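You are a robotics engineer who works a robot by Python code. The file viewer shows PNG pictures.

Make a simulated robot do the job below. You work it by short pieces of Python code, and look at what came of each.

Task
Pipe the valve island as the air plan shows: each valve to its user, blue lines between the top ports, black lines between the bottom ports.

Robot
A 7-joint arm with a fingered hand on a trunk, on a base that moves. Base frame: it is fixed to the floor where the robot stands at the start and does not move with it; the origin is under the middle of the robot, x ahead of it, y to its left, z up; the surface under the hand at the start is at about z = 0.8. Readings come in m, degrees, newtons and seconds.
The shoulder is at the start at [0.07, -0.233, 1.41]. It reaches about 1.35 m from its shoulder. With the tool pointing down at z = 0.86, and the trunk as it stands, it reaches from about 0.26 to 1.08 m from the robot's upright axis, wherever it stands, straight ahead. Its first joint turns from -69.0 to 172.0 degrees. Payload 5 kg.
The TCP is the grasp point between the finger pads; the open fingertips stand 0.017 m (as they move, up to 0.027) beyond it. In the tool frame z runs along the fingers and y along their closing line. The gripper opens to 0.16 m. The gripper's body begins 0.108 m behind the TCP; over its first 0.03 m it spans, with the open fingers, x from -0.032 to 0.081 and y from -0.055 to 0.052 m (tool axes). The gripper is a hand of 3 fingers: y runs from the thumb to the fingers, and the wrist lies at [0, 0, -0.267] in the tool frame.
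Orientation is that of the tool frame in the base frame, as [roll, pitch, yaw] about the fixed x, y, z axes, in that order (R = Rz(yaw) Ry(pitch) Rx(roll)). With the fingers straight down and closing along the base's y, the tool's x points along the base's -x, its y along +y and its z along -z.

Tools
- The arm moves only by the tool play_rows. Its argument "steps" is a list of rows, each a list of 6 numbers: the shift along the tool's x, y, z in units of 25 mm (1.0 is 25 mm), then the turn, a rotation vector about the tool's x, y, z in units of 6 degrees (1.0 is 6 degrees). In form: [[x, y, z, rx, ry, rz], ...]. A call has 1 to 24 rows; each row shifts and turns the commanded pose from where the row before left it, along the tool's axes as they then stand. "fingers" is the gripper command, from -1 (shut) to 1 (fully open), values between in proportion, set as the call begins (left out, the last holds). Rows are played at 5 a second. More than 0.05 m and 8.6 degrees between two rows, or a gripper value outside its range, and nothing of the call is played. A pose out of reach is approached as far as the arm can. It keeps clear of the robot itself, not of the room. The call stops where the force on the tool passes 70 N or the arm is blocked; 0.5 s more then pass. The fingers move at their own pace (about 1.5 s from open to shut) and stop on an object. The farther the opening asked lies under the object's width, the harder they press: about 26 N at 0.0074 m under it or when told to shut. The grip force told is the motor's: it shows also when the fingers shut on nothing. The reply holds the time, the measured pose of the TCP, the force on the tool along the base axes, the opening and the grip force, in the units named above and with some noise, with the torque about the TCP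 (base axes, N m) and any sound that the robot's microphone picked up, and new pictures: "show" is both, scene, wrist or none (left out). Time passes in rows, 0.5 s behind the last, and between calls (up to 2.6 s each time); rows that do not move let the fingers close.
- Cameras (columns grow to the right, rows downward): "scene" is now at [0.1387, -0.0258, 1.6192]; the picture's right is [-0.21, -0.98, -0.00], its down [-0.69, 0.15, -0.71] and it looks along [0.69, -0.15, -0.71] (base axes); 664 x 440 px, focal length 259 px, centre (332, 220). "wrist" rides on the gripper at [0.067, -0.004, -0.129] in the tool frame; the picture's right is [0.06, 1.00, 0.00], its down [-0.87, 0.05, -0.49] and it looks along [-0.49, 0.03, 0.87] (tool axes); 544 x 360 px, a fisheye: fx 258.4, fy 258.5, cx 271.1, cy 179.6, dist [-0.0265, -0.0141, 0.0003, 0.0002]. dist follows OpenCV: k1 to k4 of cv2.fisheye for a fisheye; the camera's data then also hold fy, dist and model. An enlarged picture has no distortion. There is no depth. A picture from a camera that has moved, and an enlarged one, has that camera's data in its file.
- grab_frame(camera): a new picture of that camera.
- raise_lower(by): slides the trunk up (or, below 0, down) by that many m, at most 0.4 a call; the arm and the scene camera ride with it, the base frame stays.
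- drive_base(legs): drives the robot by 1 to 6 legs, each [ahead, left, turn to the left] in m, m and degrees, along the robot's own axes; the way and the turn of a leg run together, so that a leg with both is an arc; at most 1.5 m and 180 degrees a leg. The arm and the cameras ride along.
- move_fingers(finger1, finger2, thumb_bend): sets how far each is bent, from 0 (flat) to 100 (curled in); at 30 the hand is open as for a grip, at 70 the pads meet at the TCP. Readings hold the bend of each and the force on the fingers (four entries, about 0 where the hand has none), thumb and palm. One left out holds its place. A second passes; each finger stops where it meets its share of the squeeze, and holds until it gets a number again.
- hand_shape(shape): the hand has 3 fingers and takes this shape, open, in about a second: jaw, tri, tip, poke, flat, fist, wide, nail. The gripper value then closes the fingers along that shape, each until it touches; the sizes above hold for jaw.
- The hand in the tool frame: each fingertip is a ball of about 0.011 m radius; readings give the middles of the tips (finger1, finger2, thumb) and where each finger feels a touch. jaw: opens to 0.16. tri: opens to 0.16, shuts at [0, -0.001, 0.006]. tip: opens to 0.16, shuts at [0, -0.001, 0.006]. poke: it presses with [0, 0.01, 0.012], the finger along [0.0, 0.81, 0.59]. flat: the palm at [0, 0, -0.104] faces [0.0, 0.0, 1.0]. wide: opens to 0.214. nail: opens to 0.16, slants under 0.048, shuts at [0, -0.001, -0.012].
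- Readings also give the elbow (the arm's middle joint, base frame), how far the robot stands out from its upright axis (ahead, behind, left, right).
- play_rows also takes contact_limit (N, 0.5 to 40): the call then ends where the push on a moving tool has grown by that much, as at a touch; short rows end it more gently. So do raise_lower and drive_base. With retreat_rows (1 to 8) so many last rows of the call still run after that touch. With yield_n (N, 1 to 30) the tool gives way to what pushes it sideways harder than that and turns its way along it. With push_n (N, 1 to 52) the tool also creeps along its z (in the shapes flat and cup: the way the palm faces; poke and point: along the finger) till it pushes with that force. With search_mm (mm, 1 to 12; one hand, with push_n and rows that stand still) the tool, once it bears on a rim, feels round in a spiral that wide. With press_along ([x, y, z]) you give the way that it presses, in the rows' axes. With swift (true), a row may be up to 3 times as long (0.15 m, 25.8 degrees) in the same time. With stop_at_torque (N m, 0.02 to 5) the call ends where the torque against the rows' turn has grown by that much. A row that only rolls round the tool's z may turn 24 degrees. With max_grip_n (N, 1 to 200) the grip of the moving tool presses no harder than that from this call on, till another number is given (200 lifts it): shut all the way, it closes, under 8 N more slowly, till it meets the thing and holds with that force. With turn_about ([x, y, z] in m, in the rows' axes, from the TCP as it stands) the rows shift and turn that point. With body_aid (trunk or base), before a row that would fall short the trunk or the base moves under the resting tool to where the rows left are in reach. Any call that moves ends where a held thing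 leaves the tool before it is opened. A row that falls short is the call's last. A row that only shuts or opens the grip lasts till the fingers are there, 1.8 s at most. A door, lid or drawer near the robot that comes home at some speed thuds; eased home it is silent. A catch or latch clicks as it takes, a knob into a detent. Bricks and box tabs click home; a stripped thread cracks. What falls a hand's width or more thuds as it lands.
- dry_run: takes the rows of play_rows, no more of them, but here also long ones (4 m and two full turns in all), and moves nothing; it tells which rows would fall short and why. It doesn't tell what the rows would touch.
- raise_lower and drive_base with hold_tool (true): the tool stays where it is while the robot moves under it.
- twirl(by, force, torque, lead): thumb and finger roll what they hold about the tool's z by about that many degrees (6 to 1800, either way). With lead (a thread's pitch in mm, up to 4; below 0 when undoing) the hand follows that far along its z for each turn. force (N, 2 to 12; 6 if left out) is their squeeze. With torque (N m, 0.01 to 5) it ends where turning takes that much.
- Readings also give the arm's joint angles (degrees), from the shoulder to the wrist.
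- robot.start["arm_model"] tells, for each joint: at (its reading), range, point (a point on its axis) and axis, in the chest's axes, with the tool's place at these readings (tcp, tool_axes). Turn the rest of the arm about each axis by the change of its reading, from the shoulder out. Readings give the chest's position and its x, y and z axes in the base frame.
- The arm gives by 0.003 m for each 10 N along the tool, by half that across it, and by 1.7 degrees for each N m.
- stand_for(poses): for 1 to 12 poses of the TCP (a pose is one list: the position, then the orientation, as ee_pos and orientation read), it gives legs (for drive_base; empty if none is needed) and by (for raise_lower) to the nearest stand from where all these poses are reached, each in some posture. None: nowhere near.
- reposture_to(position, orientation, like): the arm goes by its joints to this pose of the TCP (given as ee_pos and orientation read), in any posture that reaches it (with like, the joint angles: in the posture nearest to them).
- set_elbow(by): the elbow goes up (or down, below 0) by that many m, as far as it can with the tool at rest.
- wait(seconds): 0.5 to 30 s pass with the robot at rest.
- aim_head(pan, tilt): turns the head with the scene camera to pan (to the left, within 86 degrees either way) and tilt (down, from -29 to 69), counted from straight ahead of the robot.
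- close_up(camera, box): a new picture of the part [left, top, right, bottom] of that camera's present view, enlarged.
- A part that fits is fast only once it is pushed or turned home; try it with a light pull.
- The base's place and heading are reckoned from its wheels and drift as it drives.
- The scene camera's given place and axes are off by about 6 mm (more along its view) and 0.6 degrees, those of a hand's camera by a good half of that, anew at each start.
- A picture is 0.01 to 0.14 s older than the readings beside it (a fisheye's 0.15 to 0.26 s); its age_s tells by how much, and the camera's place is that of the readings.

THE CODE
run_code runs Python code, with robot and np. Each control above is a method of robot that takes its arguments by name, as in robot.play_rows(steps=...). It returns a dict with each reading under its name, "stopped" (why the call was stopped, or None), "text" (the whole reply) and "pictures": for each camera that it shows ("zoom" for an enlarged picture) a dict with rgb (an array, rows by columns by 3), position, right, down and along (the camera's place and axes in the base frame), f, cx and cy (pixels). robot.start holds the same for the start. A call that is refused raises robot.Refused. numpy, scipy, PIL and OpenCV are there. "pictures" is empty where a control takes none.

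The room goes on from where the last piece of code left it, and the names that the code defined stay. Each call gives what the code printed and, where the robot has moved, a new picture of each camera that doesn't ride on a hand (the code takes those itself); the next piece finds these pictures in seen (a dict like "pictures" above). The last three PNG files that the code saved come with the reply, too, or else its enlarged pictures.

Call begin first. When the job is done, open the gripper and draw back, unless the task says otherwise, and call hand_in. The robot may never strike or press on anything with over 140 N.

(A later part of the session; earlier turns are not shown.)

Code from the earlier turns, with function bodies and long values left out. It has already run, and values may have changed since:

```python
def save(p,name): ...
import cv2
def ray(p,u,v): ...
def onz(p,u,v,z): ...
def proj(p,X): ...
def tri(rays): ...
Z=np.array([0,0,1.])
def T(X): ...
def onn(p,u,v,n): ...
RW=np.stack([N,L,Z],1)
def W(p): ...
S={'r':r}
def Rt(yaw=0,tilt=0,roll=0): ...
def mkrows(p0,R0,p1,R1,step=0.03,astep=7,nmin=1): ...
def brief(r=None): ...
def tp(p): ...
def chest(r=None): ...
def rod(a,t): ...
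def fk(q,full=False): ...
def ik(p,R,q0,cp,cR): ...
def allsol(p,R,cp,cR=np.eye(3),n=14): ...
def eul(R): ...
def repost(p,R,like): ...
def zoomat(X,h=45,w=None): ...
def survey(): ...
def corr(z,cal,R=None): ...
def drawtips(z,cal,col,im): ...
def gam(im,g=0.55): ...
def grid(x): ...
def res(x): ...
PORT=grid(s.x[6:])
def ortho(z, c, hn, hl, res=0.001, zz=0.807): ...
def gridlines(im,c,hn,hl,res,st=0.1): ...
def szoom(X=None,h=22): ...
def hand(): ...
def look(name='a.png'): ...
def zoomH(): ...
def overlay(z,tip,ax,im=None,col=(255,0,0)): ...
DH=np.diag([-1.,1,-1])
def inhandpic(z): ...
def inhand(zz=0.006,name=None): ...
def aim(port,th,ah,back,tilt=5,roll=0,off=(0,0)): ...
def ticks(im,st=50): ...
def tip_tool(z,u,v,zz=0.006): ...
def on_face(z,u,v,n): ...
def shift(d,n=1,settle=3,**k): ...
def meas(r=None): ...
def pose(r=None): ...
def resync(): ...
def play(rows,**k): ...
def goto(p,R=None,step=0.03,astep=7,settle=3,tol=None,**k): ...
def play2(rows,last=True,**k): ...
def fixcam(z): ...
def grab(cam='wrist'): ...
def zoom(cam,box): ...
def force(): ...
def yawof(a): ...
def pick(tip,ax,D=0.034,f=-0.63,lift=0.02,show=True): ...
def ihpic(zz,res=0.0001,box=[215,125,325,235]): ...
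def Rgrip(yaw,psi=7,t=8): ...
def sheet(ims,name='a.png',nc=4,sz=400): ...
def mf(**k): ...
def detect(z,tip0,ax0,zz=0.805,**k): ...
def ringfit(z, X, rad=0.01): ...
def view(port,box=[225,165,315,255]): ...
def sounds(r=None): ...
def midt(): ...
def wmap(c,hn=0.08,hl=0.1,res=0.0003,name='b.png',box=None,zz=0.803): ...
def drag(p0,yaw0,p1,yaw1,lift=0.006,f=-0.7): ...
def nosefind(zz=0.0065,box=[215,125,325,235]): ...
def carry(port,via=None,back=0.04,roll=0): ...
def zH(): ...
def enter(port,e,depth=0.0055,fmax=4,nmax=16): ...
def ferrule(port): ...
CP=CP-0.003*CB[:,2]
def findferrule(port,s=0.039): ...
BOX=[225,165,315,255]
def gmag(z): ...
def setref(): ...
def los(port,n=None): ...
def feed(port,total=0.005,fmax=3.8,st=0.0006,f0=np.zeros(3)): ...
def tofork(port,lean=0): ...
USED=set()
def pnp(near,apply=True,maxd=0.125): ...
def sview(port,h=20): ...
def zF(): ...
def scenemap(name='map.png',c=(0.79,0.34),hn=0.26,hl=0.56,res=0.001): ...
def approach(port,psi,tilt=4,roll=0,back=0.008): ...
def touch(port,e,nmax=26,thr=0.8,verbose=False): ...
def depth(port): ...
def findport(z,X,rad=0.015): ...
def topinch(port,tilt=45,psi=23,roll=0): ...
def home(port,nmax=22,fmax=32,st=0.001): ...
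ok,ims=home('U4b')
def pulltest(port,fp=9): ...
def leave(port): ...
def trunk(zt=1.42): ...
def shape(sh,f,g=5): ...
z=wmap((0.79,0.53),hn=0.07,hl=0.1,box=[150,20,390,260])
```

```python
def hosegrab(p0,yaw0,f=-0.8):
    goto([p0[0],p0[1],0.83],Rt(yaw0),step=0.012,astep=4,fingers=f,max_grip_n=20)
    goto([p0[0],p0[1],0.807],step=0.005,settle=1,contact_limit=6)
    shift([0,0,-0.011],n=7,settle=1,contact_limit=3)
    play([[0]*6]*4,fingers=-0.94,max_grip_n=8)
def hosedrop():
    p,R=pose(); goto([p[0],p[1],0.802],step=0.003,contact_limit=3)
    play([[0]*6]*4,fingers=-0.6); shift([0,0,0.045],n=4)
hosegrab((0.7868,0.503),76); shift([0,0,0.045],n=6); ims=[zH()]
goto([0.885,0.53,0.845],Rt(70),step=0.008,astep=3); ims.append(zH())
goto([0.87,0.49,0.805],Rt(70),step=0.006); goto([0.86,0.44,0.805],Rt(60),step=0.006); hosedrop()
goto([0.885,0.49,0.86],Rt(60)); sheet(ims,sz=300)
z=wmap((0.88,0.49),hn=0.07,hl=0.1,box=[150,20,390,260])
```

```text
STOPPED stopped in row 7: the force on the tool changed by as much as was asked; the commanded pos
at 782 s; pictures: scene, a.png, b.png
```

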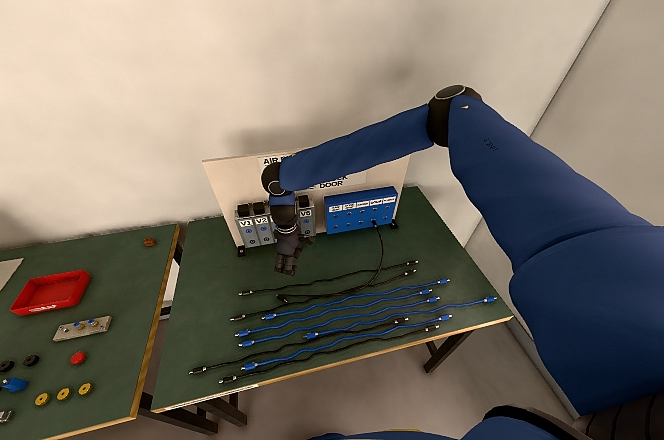

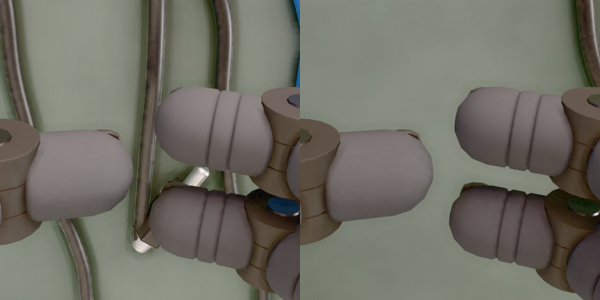

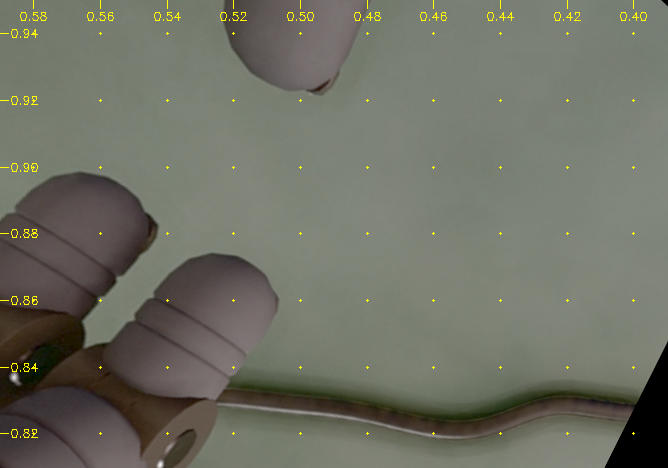

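```python
goto([0.79,0.51,0.86],Rt(75))
z=wmap((0.79,0.53),hn=0.05,hl=0.08,box=[170,40,370,240])
def hosegrab(p0,yaw0,f=-0.8):
    goto([p0[0],p0[1],0.83],Rt(yaw0),step=0.012,astep=4,fingers=f,max_grip_n=20)
    goto([p0[0],p0[1],0.807],step=0.005,settle=1,contact_limit=6)
    shift([0,0,-0.011],n=7,settle=1,contact_limit=3)
    play([[0]*6]*8,fingers=-1,max_grip_n=6,push_n=3); hand()
hosegrab((0.7855,0.497),76); ims=[zH()]; shift([0,0,0.02],n=5); hand(); ims.append(zH()); sheet(ims,sz=400)
```

```text
STOPPED stopped in row 6: the force on the tool changed by as much as was asked; the commanded pos
tips [[0.0147, 0.0089, -0.0107], [-0.015, 0.0076, -0.011], [0.0002, -0.0115, -0.0119]] ff [0.0, 0.0, 0.0, 0.0, 0.0, 0.1] gap 0.0 5.4 {}
tips [[0.0147, 0.0089, -0.0107], [-0.015, 0.0076, -0.011], [0.0002, -0.0115, -0.0119]] ff [0.1, 0.0, 0.0, 0.0, 0.0, 0.0] gap 0.0 6.2 {}
at 793 s; pictures: scene, b.png, a.png
```

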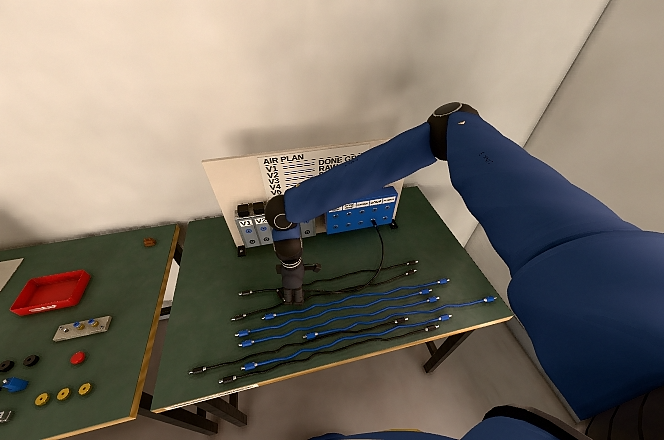

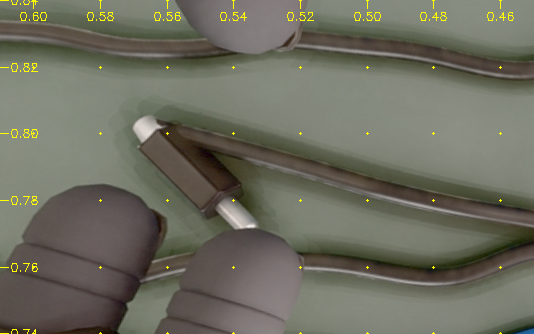

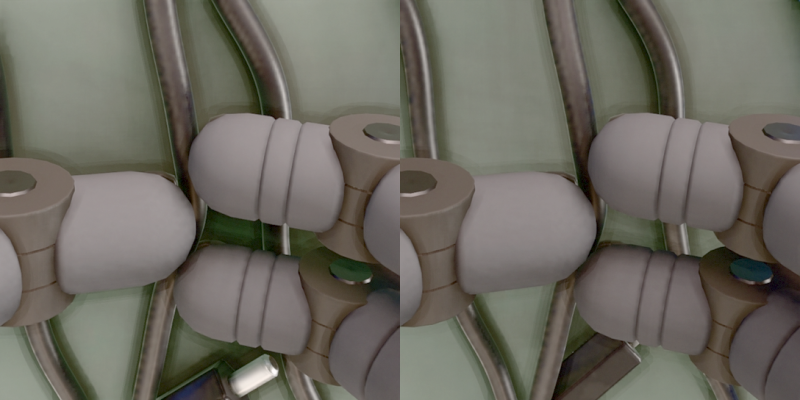

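```python
shift([0,0,0.035],n=5)
goto([0.885,0.53,0.853],Rt(70),step=0.008,astep=3); ims=[zH()]
goto([0.875,0.495,0.805],Rt(70),step=0.006); goto([0.86,0.45,0.805],Rt(65),step=0.006); ims.append(zH()); hosedrop()
goto([0.885,0.50,0.86],Rt(60)); sheet(ims,sz=300)
z=wmap((0.88,0.49),hn=0.07,hl=0.1,box=[150,20,390,260])
```

```text
at 809 s; pictures: scene, a.png, b.png
```

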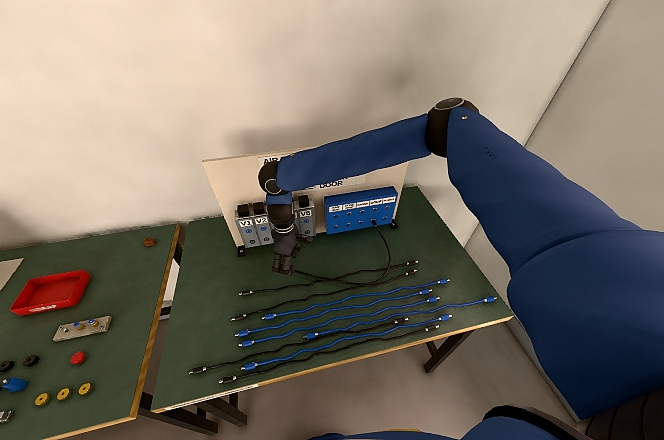

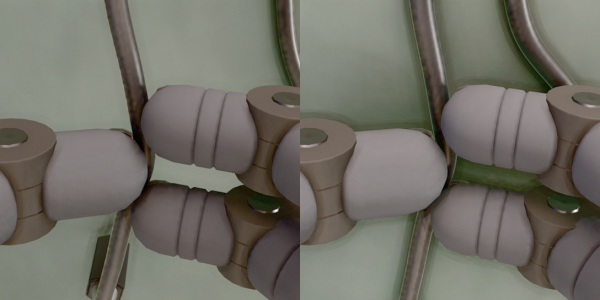

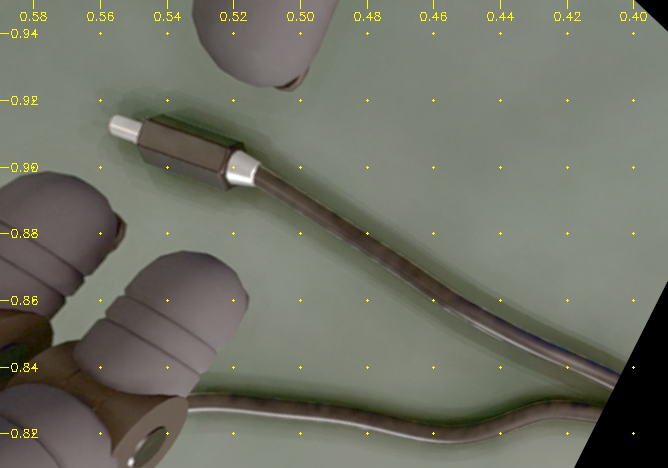

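```python
def pick(tip,ax,D=0.0325,f=-0.65,lift=0.02):
    side=np.cross(Z,ax); c=tip-ax*D+side*0.001
    goto([c[0],c[1],0.84],Rt(yawof(ax)),step=0.015,astep=5,fingers=f,max_grip_n=20,settle=0,contact_limit=8) if np.linalg.norm(pose()[0][:2]-c[:2])>0.02 else None
    goto([c[0],c[1],0.818],Rt(yawof(ax)),step=0.008,astep=4,fingers=f,max_grip_n=20,contact_limit=8)
    z=zoom('wrist',[200,105,340,245]); tip,ax,sc=detect(z,tip,ax,rng_=0.005,da=5); im=overlay(z,tip,ax)
    c=tip-ax*D+side*0.001
    goto([c[0],c[1],0.805],Rt(yawof(ax)),step=0.005,settle=1,contact_limit=6)
    r=shift([0,0,-0.009],n=6,settle=1,contact_limit=3); print('down',pose()[0],'score',round(sc))
    r=play([[0]*6]*8,fingers=-1,max_grip_n=5,push_n=3)
    if lift: r=shift([0,0,lift],n=int(lift/0.004)+1); hand()
    return im
tip,ax,sc=detect(z,[0.913,0.557,0.805],[0.31,0.95,0]); print(tip,ax,sc)
im=pick(tip,ax,D=0.032); ims=[im,zH()]
carry('V5b',([0.905,0.47,0.86],Rt(30)))
pnp('V5b',apply=False)
th,psi,o=nosefind(); sheet(ims+[o[:400],zH()],sz=400)
```

```text
[0.913 0.557 0.805] [0.3432 0.9393 0.    ] 996.175
STOPPED stopped in row 5: the force on the tool changed by as much as was asked; the commanded pos
down [0.902  0.5274 0.7984] score 1048
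tips [[0.0148, 0.0123, -0.012], [-0.0149, 0.0127, -0.0118], [0.0002, -0.0182, -0.0139]] ff [0.7, 2.4, 0.1, 0.0, 3.6, 0.0] gap 0.0084 5.4 {'touch': [[0.0066, 0.0078, -0.0104], [-0.0142, 0.0046, -0.0089], [-0.0006, -0.0096, -0.0092]]}
tips [[0.0148, 0.0123, -0.012], [-0.0149, 0.0127, -0.0118], [0.0002, -0.0182, -0.0139]] ff [0.7, 2.3, 0.0, 0.0, 3.5, 0.0] gap 0.0084 5.0 {'touch': [[0.0072, 0.0078, -0.01], [-0.0146, 0.0051, -0.0089], [-0.0015, -0.0097, -0.0089]]}
pnp: too few 1
nose [ 0.029  -0.0072  0.0065] yaw -8.5 score 388
at 824 s; pictures: scene, a.png
```

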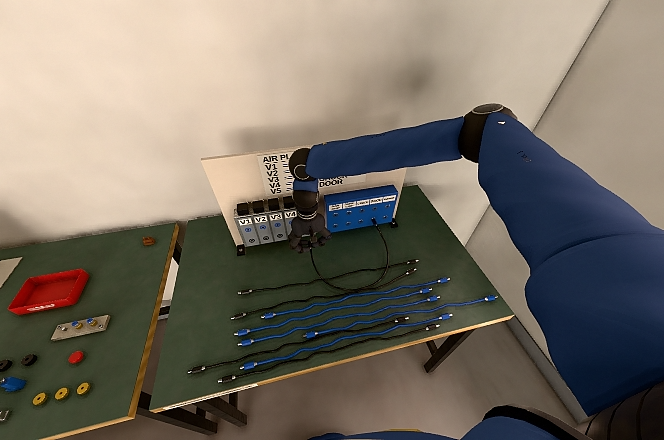

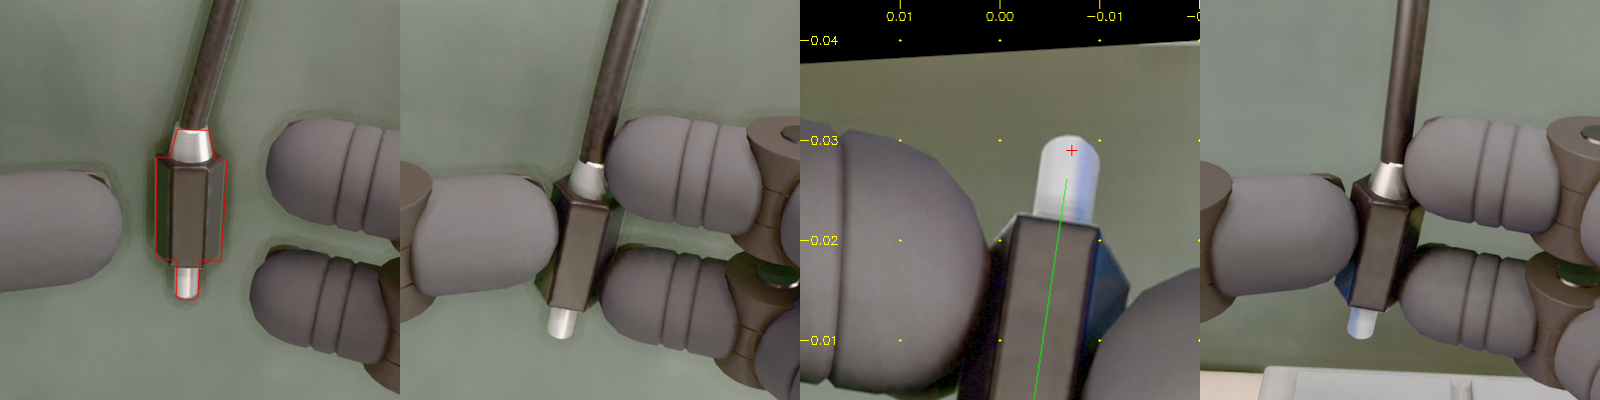

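```python
print(PORT['V5b'])
e,im=approach('V5b',psi*0.85); e,ims=touch('V5b',e); sheet([im]+ims[-3:],sz=330); hand(); print(S['c']-PORT['V5b'])
```

```text
[1.0012 0.4213 0.8749]
aligned [ 8.  -0.5  0.6] [0.0, 0.0, 0.71] [-0.3  0.1 -0.2]
[-2.7 -0.1  1. ] [3.0, -5.0, 0.66] [-1.1  0.7  0.4]
tips [[0.0148, 0.0123, -0.012], [-0.0149, 0.0127, -0.0118], [-0.0012, -0.018, -0.0141]] ff [0.6, 2.6, 0.1, 0.1, 2.4, 0.0] gap 0.0078 4.5 {'touch': [[0.0081, 0.0046, -0.0109], [-0.0144, 0.0051, -0.0077], [-0.0017, -0.0089, -0.0081]]}
[ 0.     -0.0007 -0.0015]
at 851 s; pictures: scene, a.png
```

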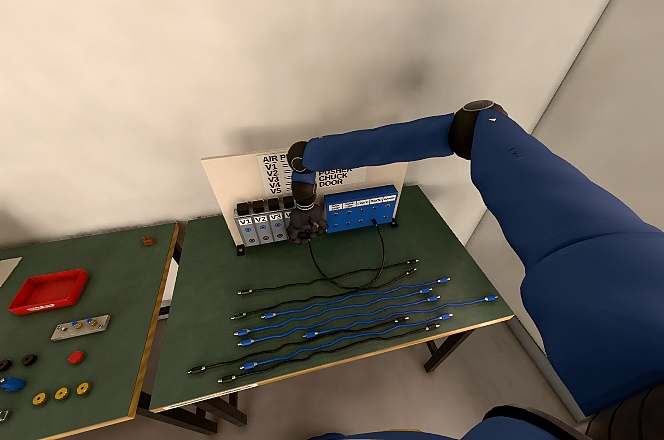

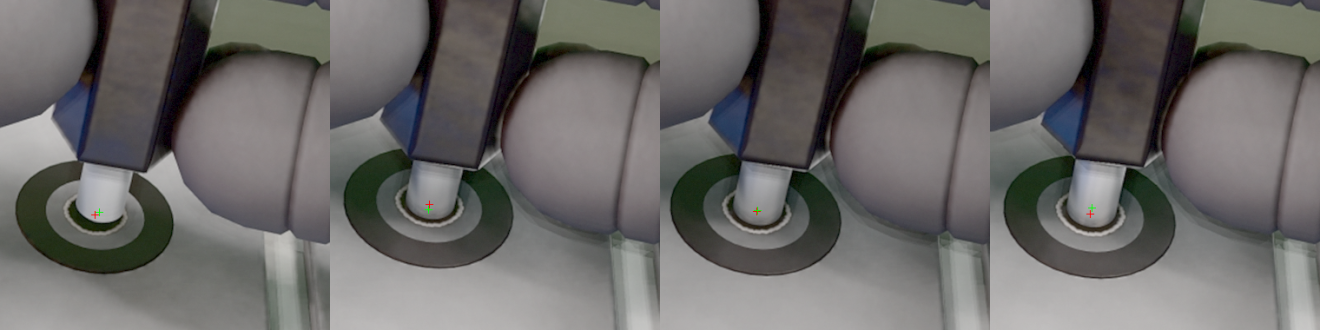

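```python
def feed(port,total=0.006,fmax=5.0,st=0.0006,dmax=0.0036):
    ims=[]; f0=S['f0']; f=force()-f0; d=0; e,sl0,im=los(port); log=[]
    while d<total:
        lat=np.clip(f[1:]*0.0003,-0.0005,0.0005)*(np.abs(f[1:])>0.5)
        shift([st,lat[0],lat[1]],settle=4); d+=st; f=force()-f0; e,sl,im=los(port); ims.append(im)
        dep=e[2]/S['los'][2]
        print(round(d*1000,1),'depth',round(dep*1000,1),'dl',round(e[1]*1000,1),[int(v) for v in sl[:2]],f.round(1),S['r']['finger forces'][:2],S['r']['finger forces'][4],S['r']['finger_gap'])
        if f[0]<-fmax or dep>dmax or abs(sl[1]-sl0[1])>10 or abs(sl[0]-sl0[0])>10: break
    return dep,ims
shift([0,0,0.0007]); dep,ims=feed('V5b'); sheet(ims[-4:],sz=330); hand()
```

```text
0.6 depth -0.9 dl -0.2 [2, -10] [-1.2  0.1  0.5] [0.7, 2.0] 3.0 0.007
1.2 depth -0.7 dl -0.2 [3, -14] [-3.2 -0.2 -0.1] [0.9, 3.3] 4.1 0.006
1.8 depth -0.8 dl -0.3 [1, -16] [-3.9  0.2  1. ] [1.1, 3.3] 4.6 0.0059
2.4 depth -2.2 dl -0.4 [3, -31] [-3.8  0.7  0.5] [1.7, 2.9] 3.4 0.0057
tips [[0.0148, 0.0123, -0.012], [-0.0149, 0.0118, -0.0115], [-0.0002, -0.0172, -0.0129]] ff [1.7, 2.9, 0.1, 0.0, 3.4, 0.0] gap 0.0057 4.6 {'touch': [[0.0104, 0.0042, -0.0068], [-0.0145, 0.0038, -0.0067], [-0.0043, -0.0071, -0.0063]]}
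at 856 s; pictures: scene, a.png
```

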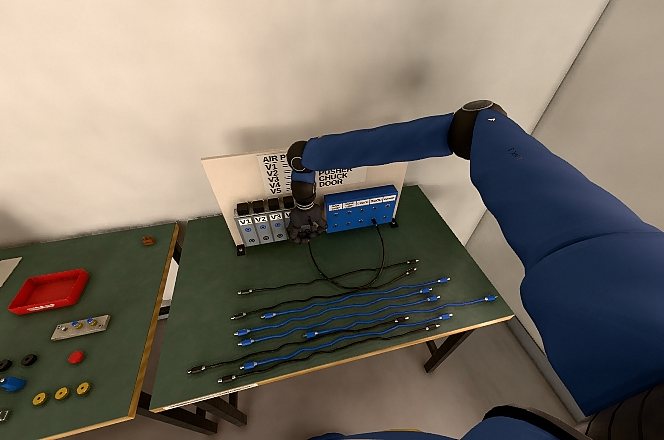

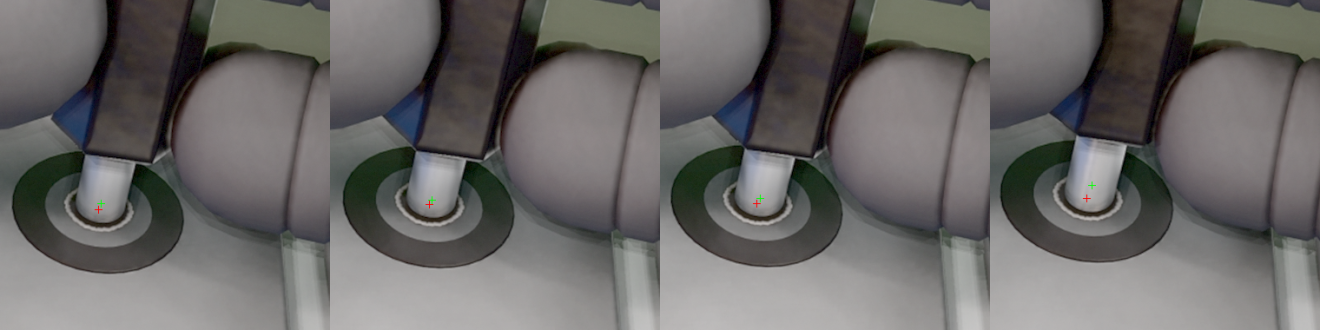

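```python
def putdown(p,yaw):
    shift([-0.03,0,0],n=6,settle=0)
    goto([p[0],p[1],0.825],Rt(yaw),step=0.01,astep=4,settle=0)
    goto([p[0],p[1],0.80],step=0.003,contact_limit=2.5); play([[0]*6]*5,fingers=-0.6,max_grip_n=20); 
    p_,R=pose(); t0=p_+R@np.array([-0.031,-0.003,0]); shift([0,0,0.035],n=4)
    z=zoom('wrist',[190,65,350,225]); tip,ax,sc=detect(z,t0,-R[:,0],rng_=0.015,da=40); print(tip,yawof(ax),sc); return tip,ax,overlay(z,tip,ax)
_nf=nosefind
def nosefind(zz=0.0065):
    th_,a2,o=_nf(zz); t=DH@th_
    z=inhandpic(zoom('wrist',[215,125,325,235])); ar=np.radians(a2); ss=np.arange(-0.016,0.004,0.0001)
    P_=np.array([[t[0]+s_*np.cos(ar)-w*np.sin(ar),t[1]+s_*np.sin(ar)+w*np.cos(ar),zz] for s_ in ss for w in (-0.001,0,0.001)])
    uv=proj(z,P_).astype(np.float32); g=cv2.remap(z['rgb'][...,0].astype(np.float32),uv[None,:,0],uv[None,:,1],cv2.INTER_LINEAR).reshape(-1,3).mean(1)
    d=np.gradient(cv2.GaussianBlur(g[None],(0,0),1.2)[0]); i=np.argmax(np.where((ss>-0.012)&(ss<-0.004),d,-99)); j=np.argmin(np.where((ss>-0.001),d,99))
    S['noselen']=(ss[j]-ss[i])*1000; print('nose length seen',round(S['noselen'],2)); return th_,a2,o
tip,ax,im=putdown((0.89,0.45),35)
im2=pick(tip,ax,D=0.033,lift=0); hand(); _,_,o1=nosefind()
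shift([0,0,0.02],n=6); hand(); _,_,o2=nosefind()
carry('V5b'); th,psi,o=nosefind(); sheet([im,o1[:400],o2[:400],o[:400]])
```

```text
STOPPED stopped in row 8: the force on the tool changed by as much as was asked; the commanded pos
[0.9363 0.4656 0.805 ] -4.8999999999999915 0.0
STOPPED stopped in row 7: the force on the tool changed by as much as was asked; the commanded pos
down [0.9023 0.4762 0.7992] score 0
tips [[0.0149, 0.005, -0.0131], [-0.0157, 0.0051, -0.0136], [0.0003, -0.009, -0.0143]] ff [0.9, 1.0, 0.0, 0.0, 1.9, 0.0] gap 0.0 5.0 {'touch': [[0.0124, 0.0023, -0.0074], [-0.0125, 0.0021, -0.0079], [-0.0007, -0.0054, -0.0079]]}
nose [0.0245 0.0043 0.0065] yaw 9.5 score 116
nose length seen 11.5
tips [[0.0149, 0.005, -0.0131], [-0.0157, 0.0051, -0.0136], [0.0003, -0.009, -0.0143]] ff [0.0, 0.0, 0.0, 0.1, 0.1, 0.0] gap 0.0 5.2 {}
nose [ 0.0221 -0.0097  0.0065] yaw -8.0 score 118
nose length seen 4.6
tips [[0.0149, 0.005, -0.0131], [-0.0157, 0.0051, -0.0136], [0.0003, -0.009, -0.0143]] ff [0.0, 0.1, 0.0, 0.0, 0.0, 0.0] gap 0.0 5.1 {}
nose [ 0.0221 -0.0097  0.0065] yaw -8.0 score 117
nose length seen 4.4
at 879 s; pictures: scene, a.png
```

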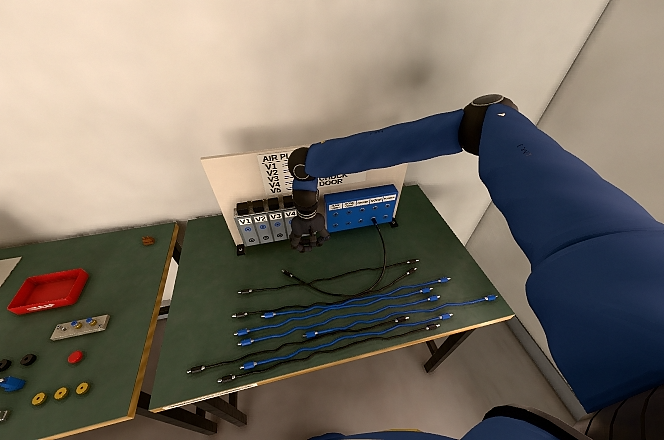

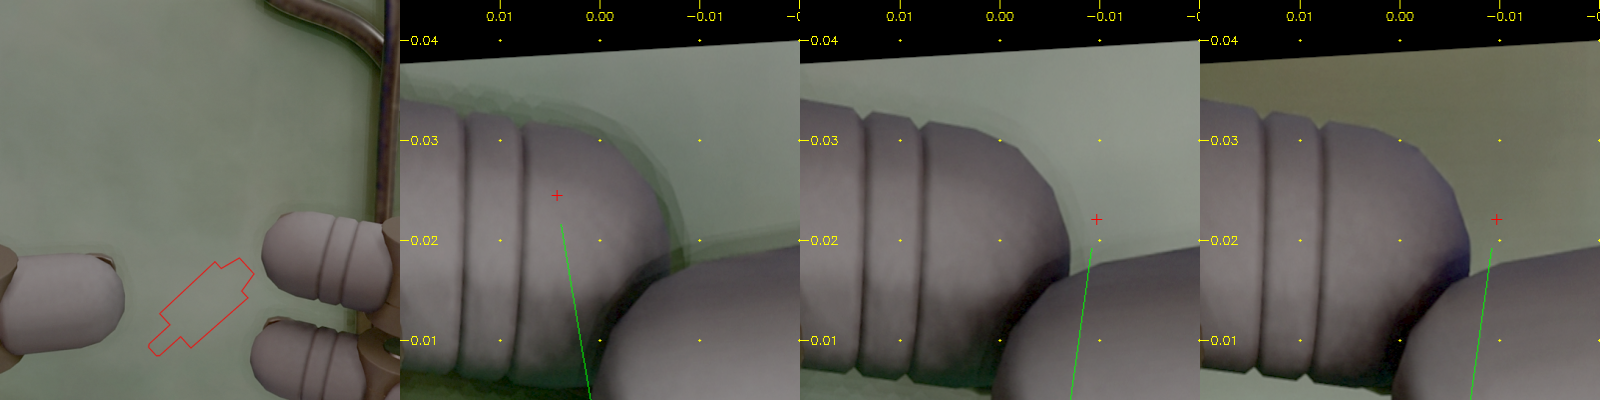

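```python
play([[0]*6]*3,fingers=-0.45,max_grip_n=20)
goto([0.87,0.50,0.865],Rt(55),step=0.015)
z=wmap((0.87,0.50),hn=0.07,hl=0.1,box=[150,20,390,260])
_pick=pick
def pick(tip,ax,D=0.0325,f=-0.65,lift=0.02,tilt=0,minsc=600):
    side=np.cross(Z,ax); c=tip-ax*D+side*0.001
    if np.linalg.norm(pose()[0][:2]-c[:2])>0.02: goto([c[0],c[1],0.84],Rt(yawof(ax)),step=0.015,astep=5,fingers=f,max_grip_n=20,settle=0,contact_limit=8)
    goto([c[0],c[1],0.82],Rt(yawof(ax)),step=0.008,astep=4,fingers=f,max_grip_n=20,contact_limit=8)
    z=zoom('wrist',[200,105,340,245]); tip,ax,sc=detect(z,tip,ax,rng_=0.005,da=5); im=overlay(z,tip,ax)
    if sc<minsc: sheet([im]); raise RuntimeError('plug not seen %d'%sc)
    c=tip-ax*D+side*0.001
    goto([c[0],c[1],0.805],Rt(yawof(ax),tilt),step=0.005,settle=1,contact_limit=6)
    r=shift([0,0,-0.009],n=6,settle=1,contact_limit=3); print('down',pose()[0],'score',round(sc))
    r=play([[0]*6]*8,fingers=-1,max_grip_n=5,push_n=3)
    if lift: r=shift([0,0,lift],n=int(lift/0.004)+1)
    hand()
    if S['r']['finger_gap']<0.001: sheet([im,zH()]); raise RuntimeError('nothing held')
    return im
```

```text
at 883 s; pictures: scene, b.png
```

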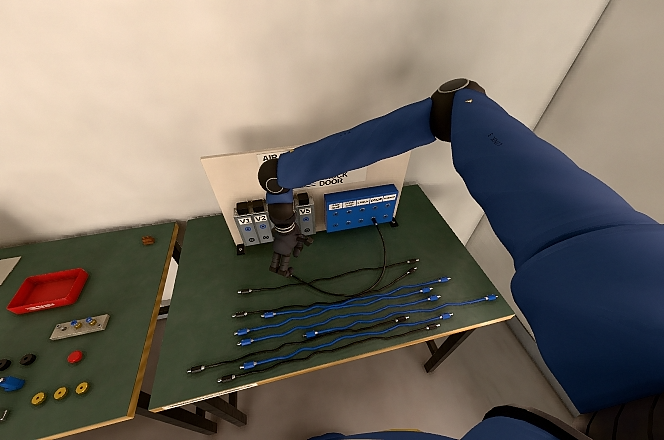

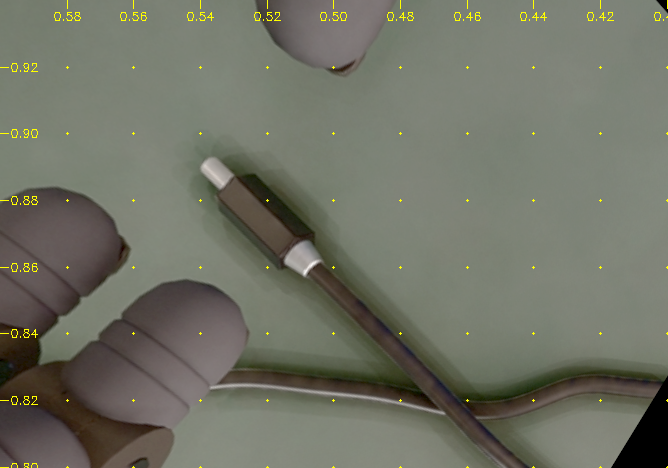

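```python
tip,ax,sc=detect(z,[0.892,0.539,0.805],[0.68,0.73,0]); print(tip,yawof(ax),sc)
im2=pick(tip,ax,D=0.033,lift=0); _,_,o1=nosefind()
shift([0,0,0.02],n=6); hand(); _,_,o2=nosefind()
carry('V5b',([0.90,0.46,0.86],Rt(20))); th,psi,o=nosefind(); sheet([o1[:400],o2[:400],o[:400]])
```

```text
[0.8924 0.5389 0.805 ] 44.03091423685311 664.6036
STOPPED stopped in row 6: the force on the tool changed by as much as was asked; the commanded pos
down [0.8707 0.515  0.7979] score 871
tips [[0.0151, 0.0109, -0.0119], [-0.0144, 0.0138, -0.0123], [0.0006, -0.0183, -0.0127]] ff [2.5, 2.5, 0.1, 0.1, 4.1, 0.1] gap 0.0084 4.7 {'touch': [[0.0117, 0.0092, -0.0057], [-0.015, 0.0071, -0.0064], [-0.0011, -0.0083, -0.0075]]}
nose [ 0.0303 -0.0047  0.0065] yaw -3.5 score 372
nose length seen 8.6
tips [[0.0151, 0.0109, -0.0119], [-0.0144, 0.0138, -0.0123], [0.0006, -0.0183, -0.0127]] ff [0.9, 1.9, 0.0, 0.1, 3.5, 0.0] gap 0.008 5.0 {'touch': [[0.0071, 0.0068, -0.009], [-0.0153, 0.0058, -0.008], [-0.0006, -0.0082, -0.0079]]}
nose [ 0.03   -0.0048  0.0065] yaw -4.0 score 331
nose length seen 8.5
tips [[0.0151, 0.0109, -0.0119], [-0.0144, 0.0138, -0.0123], [0.0006, -0.0183, -0.0127]] ff [0.9, 1.9, 0.0, 0.0, 3.5, 0.0] gap 0.0079 5.6 {'touch': [[0.0072, 0.0073, -0.009], [-0.0145, 0.0056, -0.008], [-0.0007, -0.0087, -0.0072]]}
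nose [ 0.0302 -0.0049  0.0065] yaw -4.0 score 378
nose length seen 8.6
at 897 s; pictures: scene, a.png
```

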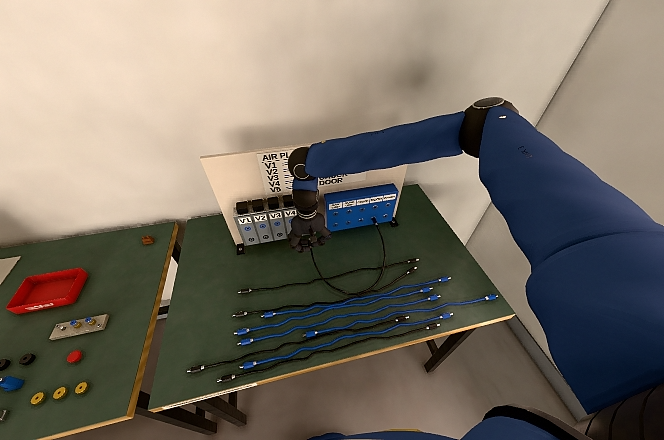

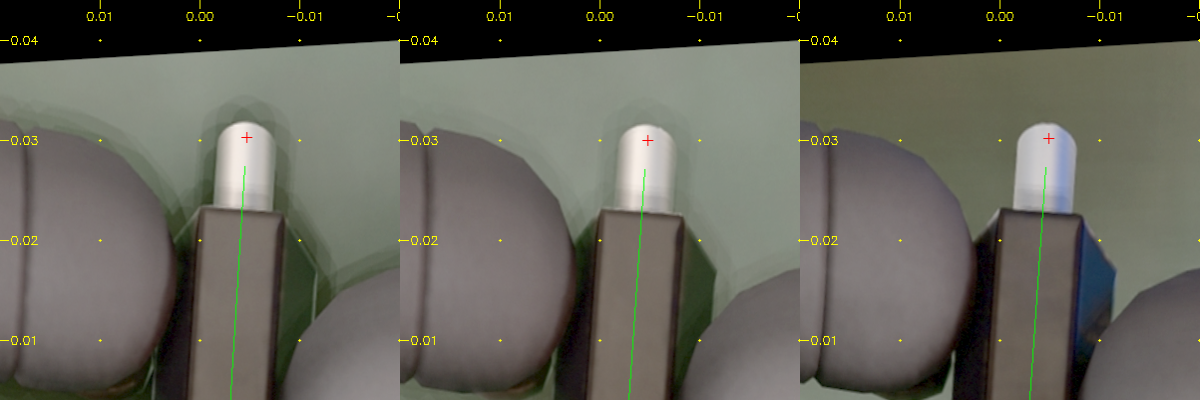

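```python
def ringfit2(z,X,r0=0.0105):
    c,_,_=ringfit(z,X); g=cv2.GaussianBlur(z['rgb'].astype(np.float32),(0,0),1.0)
    a=np.linspace(0,2*np.pi,120,endpoint=False); C=np.stack([0*a,np.cos(a),np.sin(a)],1); rs=r0+np.arange(-0.0008,0.00081,0.00002)
    uv=proj(z,(c+C[:,None,:]*rs[None,:,None]).reshape(-1,3)).reshape(120,-1,2).astype(np.float32)
    pr=cv2.remap(g,uv[...,0],uv[...,1],cv2.INTER_CUBIC); d=np.linalg.norm(pr[:,6:]-pr[:,:-6],axis=2); k=d.argmax(1); rr=rs[3:-3][k]; w=d.max(1)>12
    A=np.stack([np.ones(120),np.cos(a),np.sin(a)],1); x=np.array([np.median(rr[w]),0,0])
    for tol in (0.0004,0.00025,0.00015,0.0001):
        m=w&(np.abs(A@x-rr)<tol)
        if m.sum()<15: break
        x=np.linalg.lstsq(A[m],rr[m],rcond=None)[0]
    return c+np.array([0,x[1],x[2]]),x[0],int(m.sum())
def port3d(z,X,rt):
    c,r_,n_=ringfit2(z,X); return z['position']+(c-z['position'])*rt/r_,r_,n_
for port in ['V5b']:
    R_=aim(port,th,np.array([-np.cos(np.radians(psi)),np.sin(np.radians(psi)),0]),0,tilt=1)[1]
    goto(PORT[port]+np.array([-0.016,0,0.008])-R_@th,R_,step=0.006,astep=2,contact_limit=3); brief()
    w=grab(); cs={}
    for k in ['V5b','V4b','V5t','V4t']:
        z=zoomat(PORT[k],40,w); c,r_,n_=ringfit2(z,PORT[k]); cs[k]=c; print(k,((c-PORT[k])*1000).round(2),round(r_*1000,3),n_,proj(w,PORT[k]))
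    print(cs['V4b']-cs['V5b'],cs['V5t']-cs['V5b'])
save(w,'a.png')
```

```text
p [0.9549 0.4243 0.8756] F [-0.3046  0.2042 -0.3   ] gap 0.0079 4.9 q [85.7, 24.7, -105.9, 93.0, -71.9, -6.1, 62.8]
V5b [ 0.   -0.33 -1.83] 10.371 104 [[256.3559 235.3515]]
V4b [ 0.   -0.76 -2.14] 10.3 51 [[329.1582 241.3482]]
V5t [ 0.   -0.21 -2.41] 10.378 120 [[251.7026 310.5385]]
V4t [ 0.   -0.44 -2.64] 10.482 66 [[345.0917 312.8006]]
[ 0.0002  0.0513 -0.0003] [0.     0.0001 0.0591]
at 899 s; pictures: scene, a.png
```

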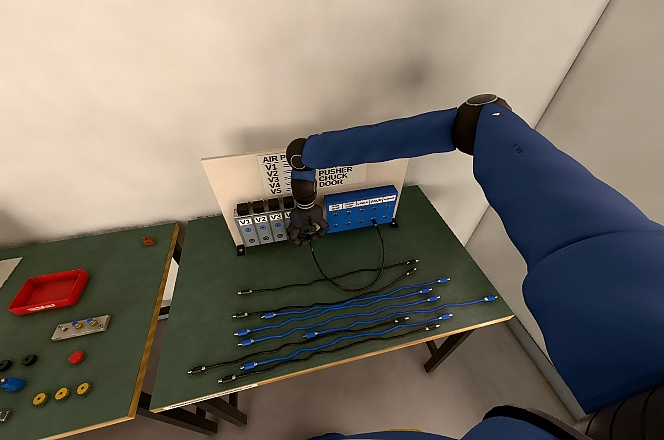

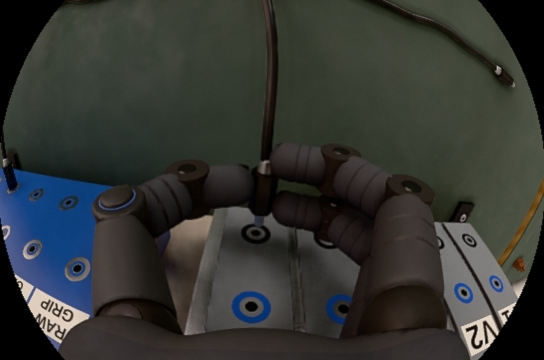

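```python
def subpix(M):
    i,j=np.unravel_index(M.argmax(),M.shape); i=min(max(i,1),M.shape[0]-2); j=min(max(j,1),M.shape[1]-2)
    f=lambda a,b,c:0.5*(a-c)/(a-2*b+c) if a-2*b+c<0 else 0
    return j+f(M[i,j-1],M[i,j],M[i,j+1]),i+f(M[i-1,j],M[i,j],M[i+1,j])
def los(port,scale=False):
    z=zoom('wrist',BOX); T_,x0,y0,u,v=S['ref']; G=gmag(z)[y0-35:y0+85+35,x0-30:x0+105+30]
    M=cv2.matchTemplate(G,T_,cv2.TM_CCOEFF_NORMED); j,i=subpix(M); du,dv=j-30,i-35
    c,r_,n_=ringfit2(z,S['c']); S['c']=c
    p,R=pose(); t=p+R@th; c3=z['position']+(c-z['position'])*0.0105/r_; S['en']=(c3[0]-t[0],n_)
    if scale and n_>50: c=c3; S['c']=c
    q=on_face(z,u+du,v+dv,c[0])
    im=gam(z['rgb']).copy()
    for (a,b),col in ((proj(z,c)[0],(255,0,0)),((u+du,v+dv),(0,255,0))): cv2.drawMarker(im,(int(round(a)),int(round(b))),col,cv2.MARKER_CROSS,9,1)
    return np.array([c[0]-t[0],c[1]-q[1],c[2]-q[2]]),(round(float(du),1),round(float(dv),1),round(float(M.max()),2)),im[100:480,70:450]
def approach(port,psi,tilt=1,roll=0,back=0.005):
    ps=np.radians(psi); R_=aim(port,th,np.array([-np.cos(ps),np.sin(ps),0]),0,tilt=tilt,roll=roll)[1]
    P=PORT[port].copy(); S['c']=P.copy()
    d=R_@(th-CP); S['los']=d/d[0]
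    goto(P+np.array([-0.012,0,0.005])-R_@th,R_,step=0.006,astep=2,contact_limit=4); setref()
    S['f0']=RW.T@np.array(play([[0]*6]*6)['mean force'])*0.5
    e,sl,im=los(port,True); dn=e[0]-back; shift(np.array([0,e[1],e[2]])+dn*S['los'],n=3)
    e,sl,im=los(port,True); print('aligned',(e*1000).round(1),sl,force().round(1),S['en'])
    S['sl0']=sl
    return e,im
def touch(port,e,nmax=26,thr=0.8,verbose=False):
    ims=[]; ff0=np.array(S['r']['finger forces'])
    for i in range(nmax):
        st=0.0007 if e[0]>0.003 else 0.0004
        shift(np.array([0,0.6*e[1],0.6*e[2]])+st*S['los'],settle=4); f=force()-S['f0']; e,sl,im=los(port); ims.append(im)
        ds=max(abs(sl[0]-S['sl0'][0]),abs(sl[1]-S['sl0'][1])); dff=np.abs(np.array(S['r']['finger forces'])-ff0).max()
        hit=f[0]<-1.0 or ds>1.3 or dff>0.45
        if verbose or hit: print((e*1000).round(1),sl,f.round(1),round(dff,1),round(S['en'][0]*1000,1),S['en'][1])
        if hit or e[0]<-0.004: break
    return e,ims
e,im=approach('V5b',psi); e,ims=touch('V5b',e,verbose=True); sheet([im]+ims[-3:],sz=330); hand()
```

```text
aligned [ 4.9 -0.8 -0.7] (-0.0, -0.0, 0.73) [-0.2 -0.1 -0.4] (np.float64(0.00485621037201589), 98)
[ 4.2  0.  -0.2] (-0.1, -0.0, 0.77) [ 0.   0.1 -0.3] 0.1 3.9 100
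[ 3.5 -0.2  1. ] (-0.0, -0.0, 0.81) [-0.1  0.   0.2] 0.2 3.7 105
[2.8 0.8 0.4] (-0.1, 0.0, 0.8) [ 0.2 -0.1  0. ] 0.1 2.7 102
[2.4 0.5 0.6] (-0.1, -0.0, 0.81) [ 0.3  0.4 -0.5] 0.2 2.5 107
[ 2.   0.5 -0.3] (-0.1, -0.0, 0.78) [-0.2  0.1  0.1] 0.1 2.2 98
[1.6 0.1 0.8] (-0.1, 0.0, 0.81) [ 0.   0.  -0.1] 0.1 1.9 107
[1.2 0.2 0.8] (-0.1, 0.0, 0.81) [-0.1  0.1 -0.2] 0.1 1.9 109
[0.8 0.2 0.8] (-0.1, 0.0, 0.81) [0.  0.3 0. ] 0.1 1.9 107
[0.4 0.7 2.2] (-12.1, -23.1, 0.53) [ 0.1  0.1 -0. ] 0.7 0.3 104
tips [[0.0154, 0.0079, -0.0131], [-0.0156, 0.0133, -0.0122], [0.0007, -0.016, -0.0139]] ff [0.7, 2.6, 0.0, 0.0, 2.8, 0.0] gap 0.0053 4.5 {'touch': [[0.0078, 0.0065, -0.0079], [-0.0109, 0.0054, -0.0044], [-0.0061, -0.0083, -0.003]]}
at 912 s; pictures: scene, a.png
```

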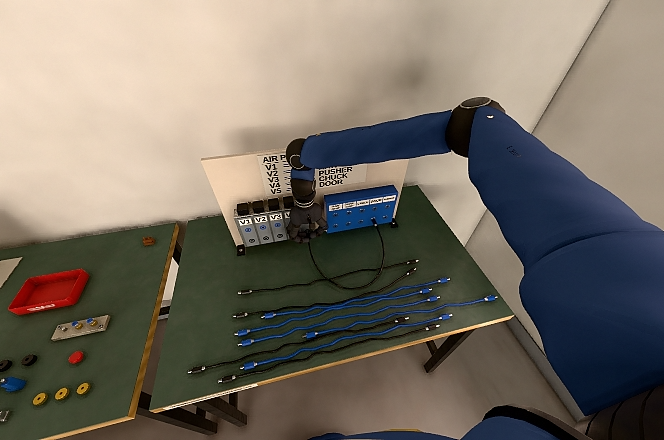

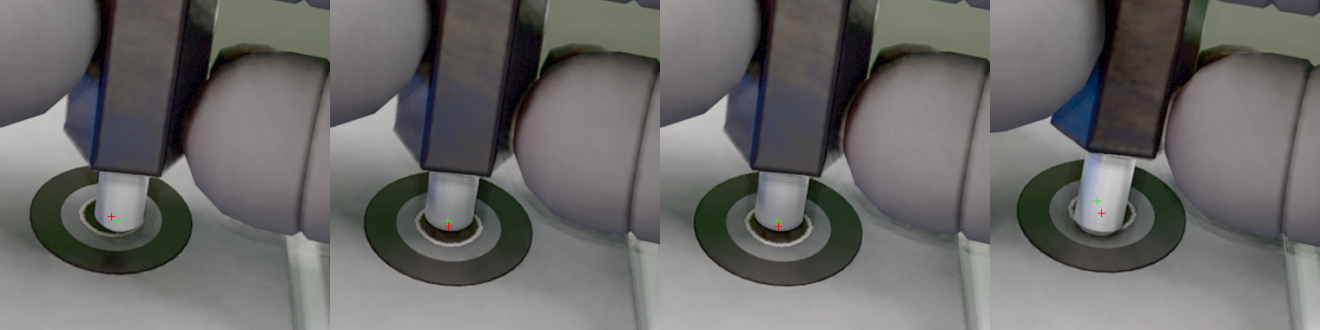

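```python
tip,ax,im=putdown((0.868,0.51),42)
im2=pick(tip,ax,D=0.037,lift=0); _,_,o1=nosefind(); i1=zH()
shift([0,0,0.02],n=6); hand(); _,_,o2=nosefind()
carry('V5b',([0.90,0.46,0.86],Rt(20))); th,psi,o=nosefind(); sheet([im,i1,o[:400],zH()])
```

```text
STOPPED stopped in row 10: the force on the tool changed by as much as was asked; the commanded po
[0.8872 0.5353 0.805 ] 17.100000000000016 67.7
Traceback (most recent call last):
  File "code98", line 3, in <module>
    im2=pick(tip,ax,D=0.037,lift=0); _,_,o1=nosefind(); i1=zH()
  File "code94", line 11, in pick
    if sc<minsc: sheet([im]); raise RuntimeError('plug not seen %d'%sc)
                              ^^^^^^^^^^^^^^^^^^^^^^^^^^^^^^^^^^^^^^^^^
RuntimeError: plug not seen 449
at 926 s; pictures: scene, a.png
```

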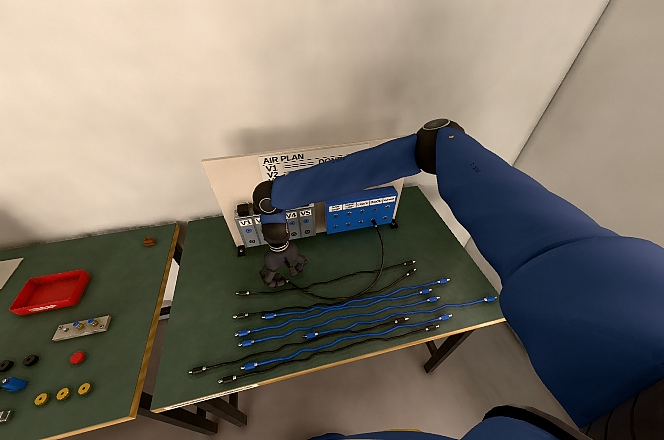

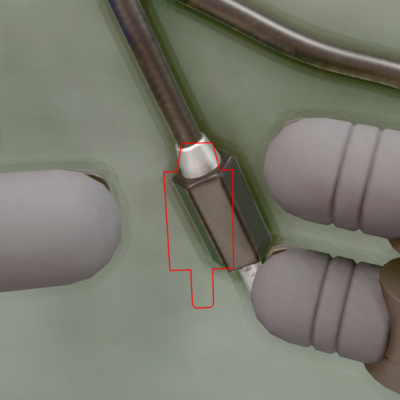

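```python
def locate(c,yaw,da=45,rng_=0.02,minsc=550,hy=None):
    # c: guess of the plug's middle
    hy=yaw if hy is None else hy
    a=np.array([np.cos(np.radians(yaw)),np.sin(np.radians(yaw)),0]); ha=np.array([np.cos(np.radians(hy)),np.sin(np.radians(hy)),0]); c=np.array([c[0],c[1],0.805]); p=c-ha*0.012
    if pose()[0][2]<0.84: shift([0,0,0.85-pose()[0][2]],n=3,settle=0)
    goto([p[0],p[1],0.86],Rt(hy),fingers=-0.35,max_grip_n=20,step=0.02,astep=6,contact_limit=None) if False else goto([p[0],p[1],0.86],Rt(hy),fingers=-0.35,max_grip_n=20,step=0.02,astep=6)
    z=zoomat(c,65); tip,ax,sc=detect(z,c+0.023*a,a,rng_=rng_,da=da); im=overlay(z,tip,ax); print('located',tip,round(yawof(ax),1),round(sc))
    if sc<minsc: sheet([im]); raise RuntimeError('plug not seen')
    return tip,ax,im
tip,ax,im=locate((0.865,0.53),45)
im2=pick(tip,ax,D=0.037,lift=0); _,_,o1=nosefind(); i1=zH()
shift([0,0,0.02],n=6); hand(); _,_,o2=nosefind()
carry('V5b',([0.90,0.46,0.86],Rt(20))); th,psi,o=nosefind(); sheet([im,i1,o[:400],zH()])
```

```text
located [0.8778 0.5542 0.805 ] 43.0 529
Traceback (most recent call last):
  File "code99", line 11, in <module>
    tip,ax,im=locate((0.865,0.53),45)
              ~~~~~~^^^^^^^^^^^^^^^^^
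  File "code99", line 9, in locate
    if sc<minsc: sheet([im]); raise RuntimeError('plug not seen')
                              ^^^^^^^^^^^^^^^^^^^^^^^^^^^^^^^^^^^
RuntimeError: plug not seen
at 929 s; pictures: scene, a.png
```

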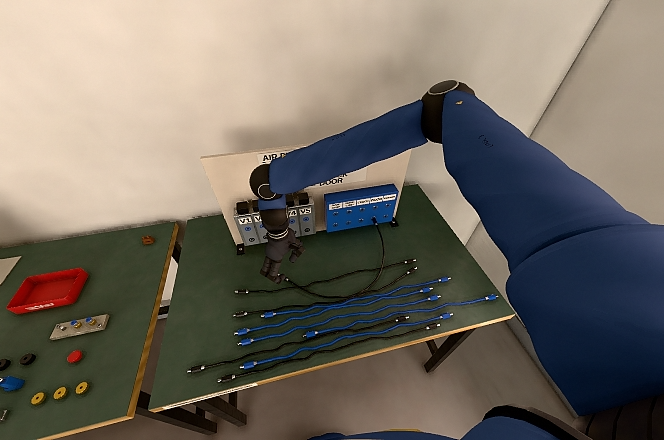

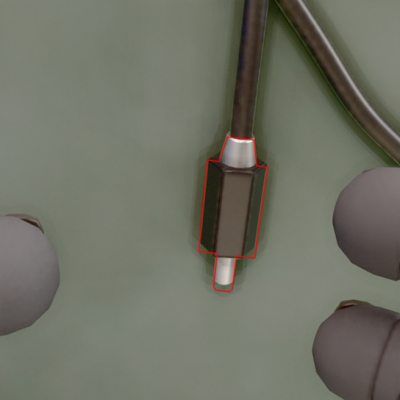

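```python
def detect(z,tip0,ax0,zz=0.805,rng_=0.012,da=24):
    res_=0.00025; c=np.array(tip0)-0.023*np.array(ax0); h=0.031+rng_+0.002
    im=ortho(z,c,h,h,res_,zz).astype(np.float32); mn=im.min(2); val=mn[im.sum(2)>0]
    med=np.median(val); top=max(np.sort(val)[-300],med+45)
    br=np.clip((mn-med-0.15*(top-med))/(0.45*(top-med)),0,1).astype(np.float32)
    y0=np.degrees(np.arctan2(ax0[1],ax0[0])); best=None; m=int(0.03/res_)
    A,B=np.meshgrid(-(np.arange(2*m+1)-m)*res_,-(np.arange(2*m+1)-m)*res_,indexing='ij')
    for a in np.arange(y0-da,y0+da+.1,1):
        ca,sa=np.cos(np.radians(a)),np.sin(np.radians(a)); s_=A*ca+B*sa; t_=np.abs(-A*sa+B*ca)
        T_=np.where((np.abs(s_)<0.027)&(t_<0.0075),-0.25,0).astype(np.float32)
        T_[(s_>0.012)&(s_<0.023)&(t_<0.0027)]=1
        T_[(s_>-0.0235)&(s_<-0.0165)&(t_<0.0035+(s_+0.0235)*0.22)]=1
        M=cv2.matchTemplate(br,T_,cv2.TM_CCORR); k=M.shape[0]//2; w=min(k,int(rng_/res_)); M=M[k-w:k+w+1,k-w:k+w+1]
        i,j=np.unravel_index(M.argmax(),M.shape)
        if best is None or M[i,j]>best[0]: best=(M[i,j],a,c+np.array([-(i-w)*res_,-(j-w)*res_,0]))
    sc,a,c=best; c[2]=zz; ax=np.array([np.cos(np.radians(a)),np.sin(np.radians(a)),0])
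    return c+0.023*ax,ax,sc
tip,ax,im=locate((0.862,0.539),43)
im2=pick(tip,ax,D=0.037,lift=0); _,_,o1=nosefind(); i1=zH()
shift([0,0,0.02],n=6); hand(); _,_,o2=nosefind()
carry('V5b',([0.90,0.46,0.86],Rt(20))); th,psi,o=nosefind(); sheet([im2,i1,o[:400],zH()])
```

```text
located [0.8771 0.5547 0.805 ] 43.0 1056
STOPPED stopped in row 5: the force on the tool changed by as much as was asked; the commanded pos
down [0.8514 0.5281 0.8015] score 1227
tips [[0.0151, 0.0073, -0.0114], [-0.0152, 0.015, -0.0113], [0.0006, -0.017, -0.013]] ff [0.1, 3.1, 0.0, 0.0, 5.1, 0.0] gap 0.0042 5.5 {'touch': [None, [-0.0161, 0.0068, -0.0069], [0.0008, -0.0073, -0.0076]]}
nose [ 0.0307 -0.0002  0.0065] yaw 4.5 score 370
nose length seen 7.9
tips [[0.0151, 0.0073, -0.0114], [-0.0149, 0.0138, -0.0102], [0.0001, -0.0156, -0.0128]] ff [0.1, 2.1, 0.0, 0.0, 5.4, 0.0] gap 0.003 5.4 {'touch': [None, [-0.0176, 0.0064, -0.0041], [0.0008, -0.0076, -0.0062]]}
nose [ 0.0296 -0.0014  0.0065] yaw 0.0 score 253
nose length seen 7.8
tips [[0.0151, 0.0073, -0.0114], [-0.0149, 0.0138, -0.0102], [0.0001, -0.0156, -0.0128]] ff [0.1, 2.1, 0.0, 0.1, 5.4, 0.0] gap 0.0032 5.1 {'touch': [None, [-0.0184, 0.0064, -0.0048], [0.001, -0.0076, -0.0054]]}
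nose [ 0.0299 -0.0014  0.0065] yaw -0.5 score 377
nose length seen 7.9
at 943 s; pictures: scene, a.png
```

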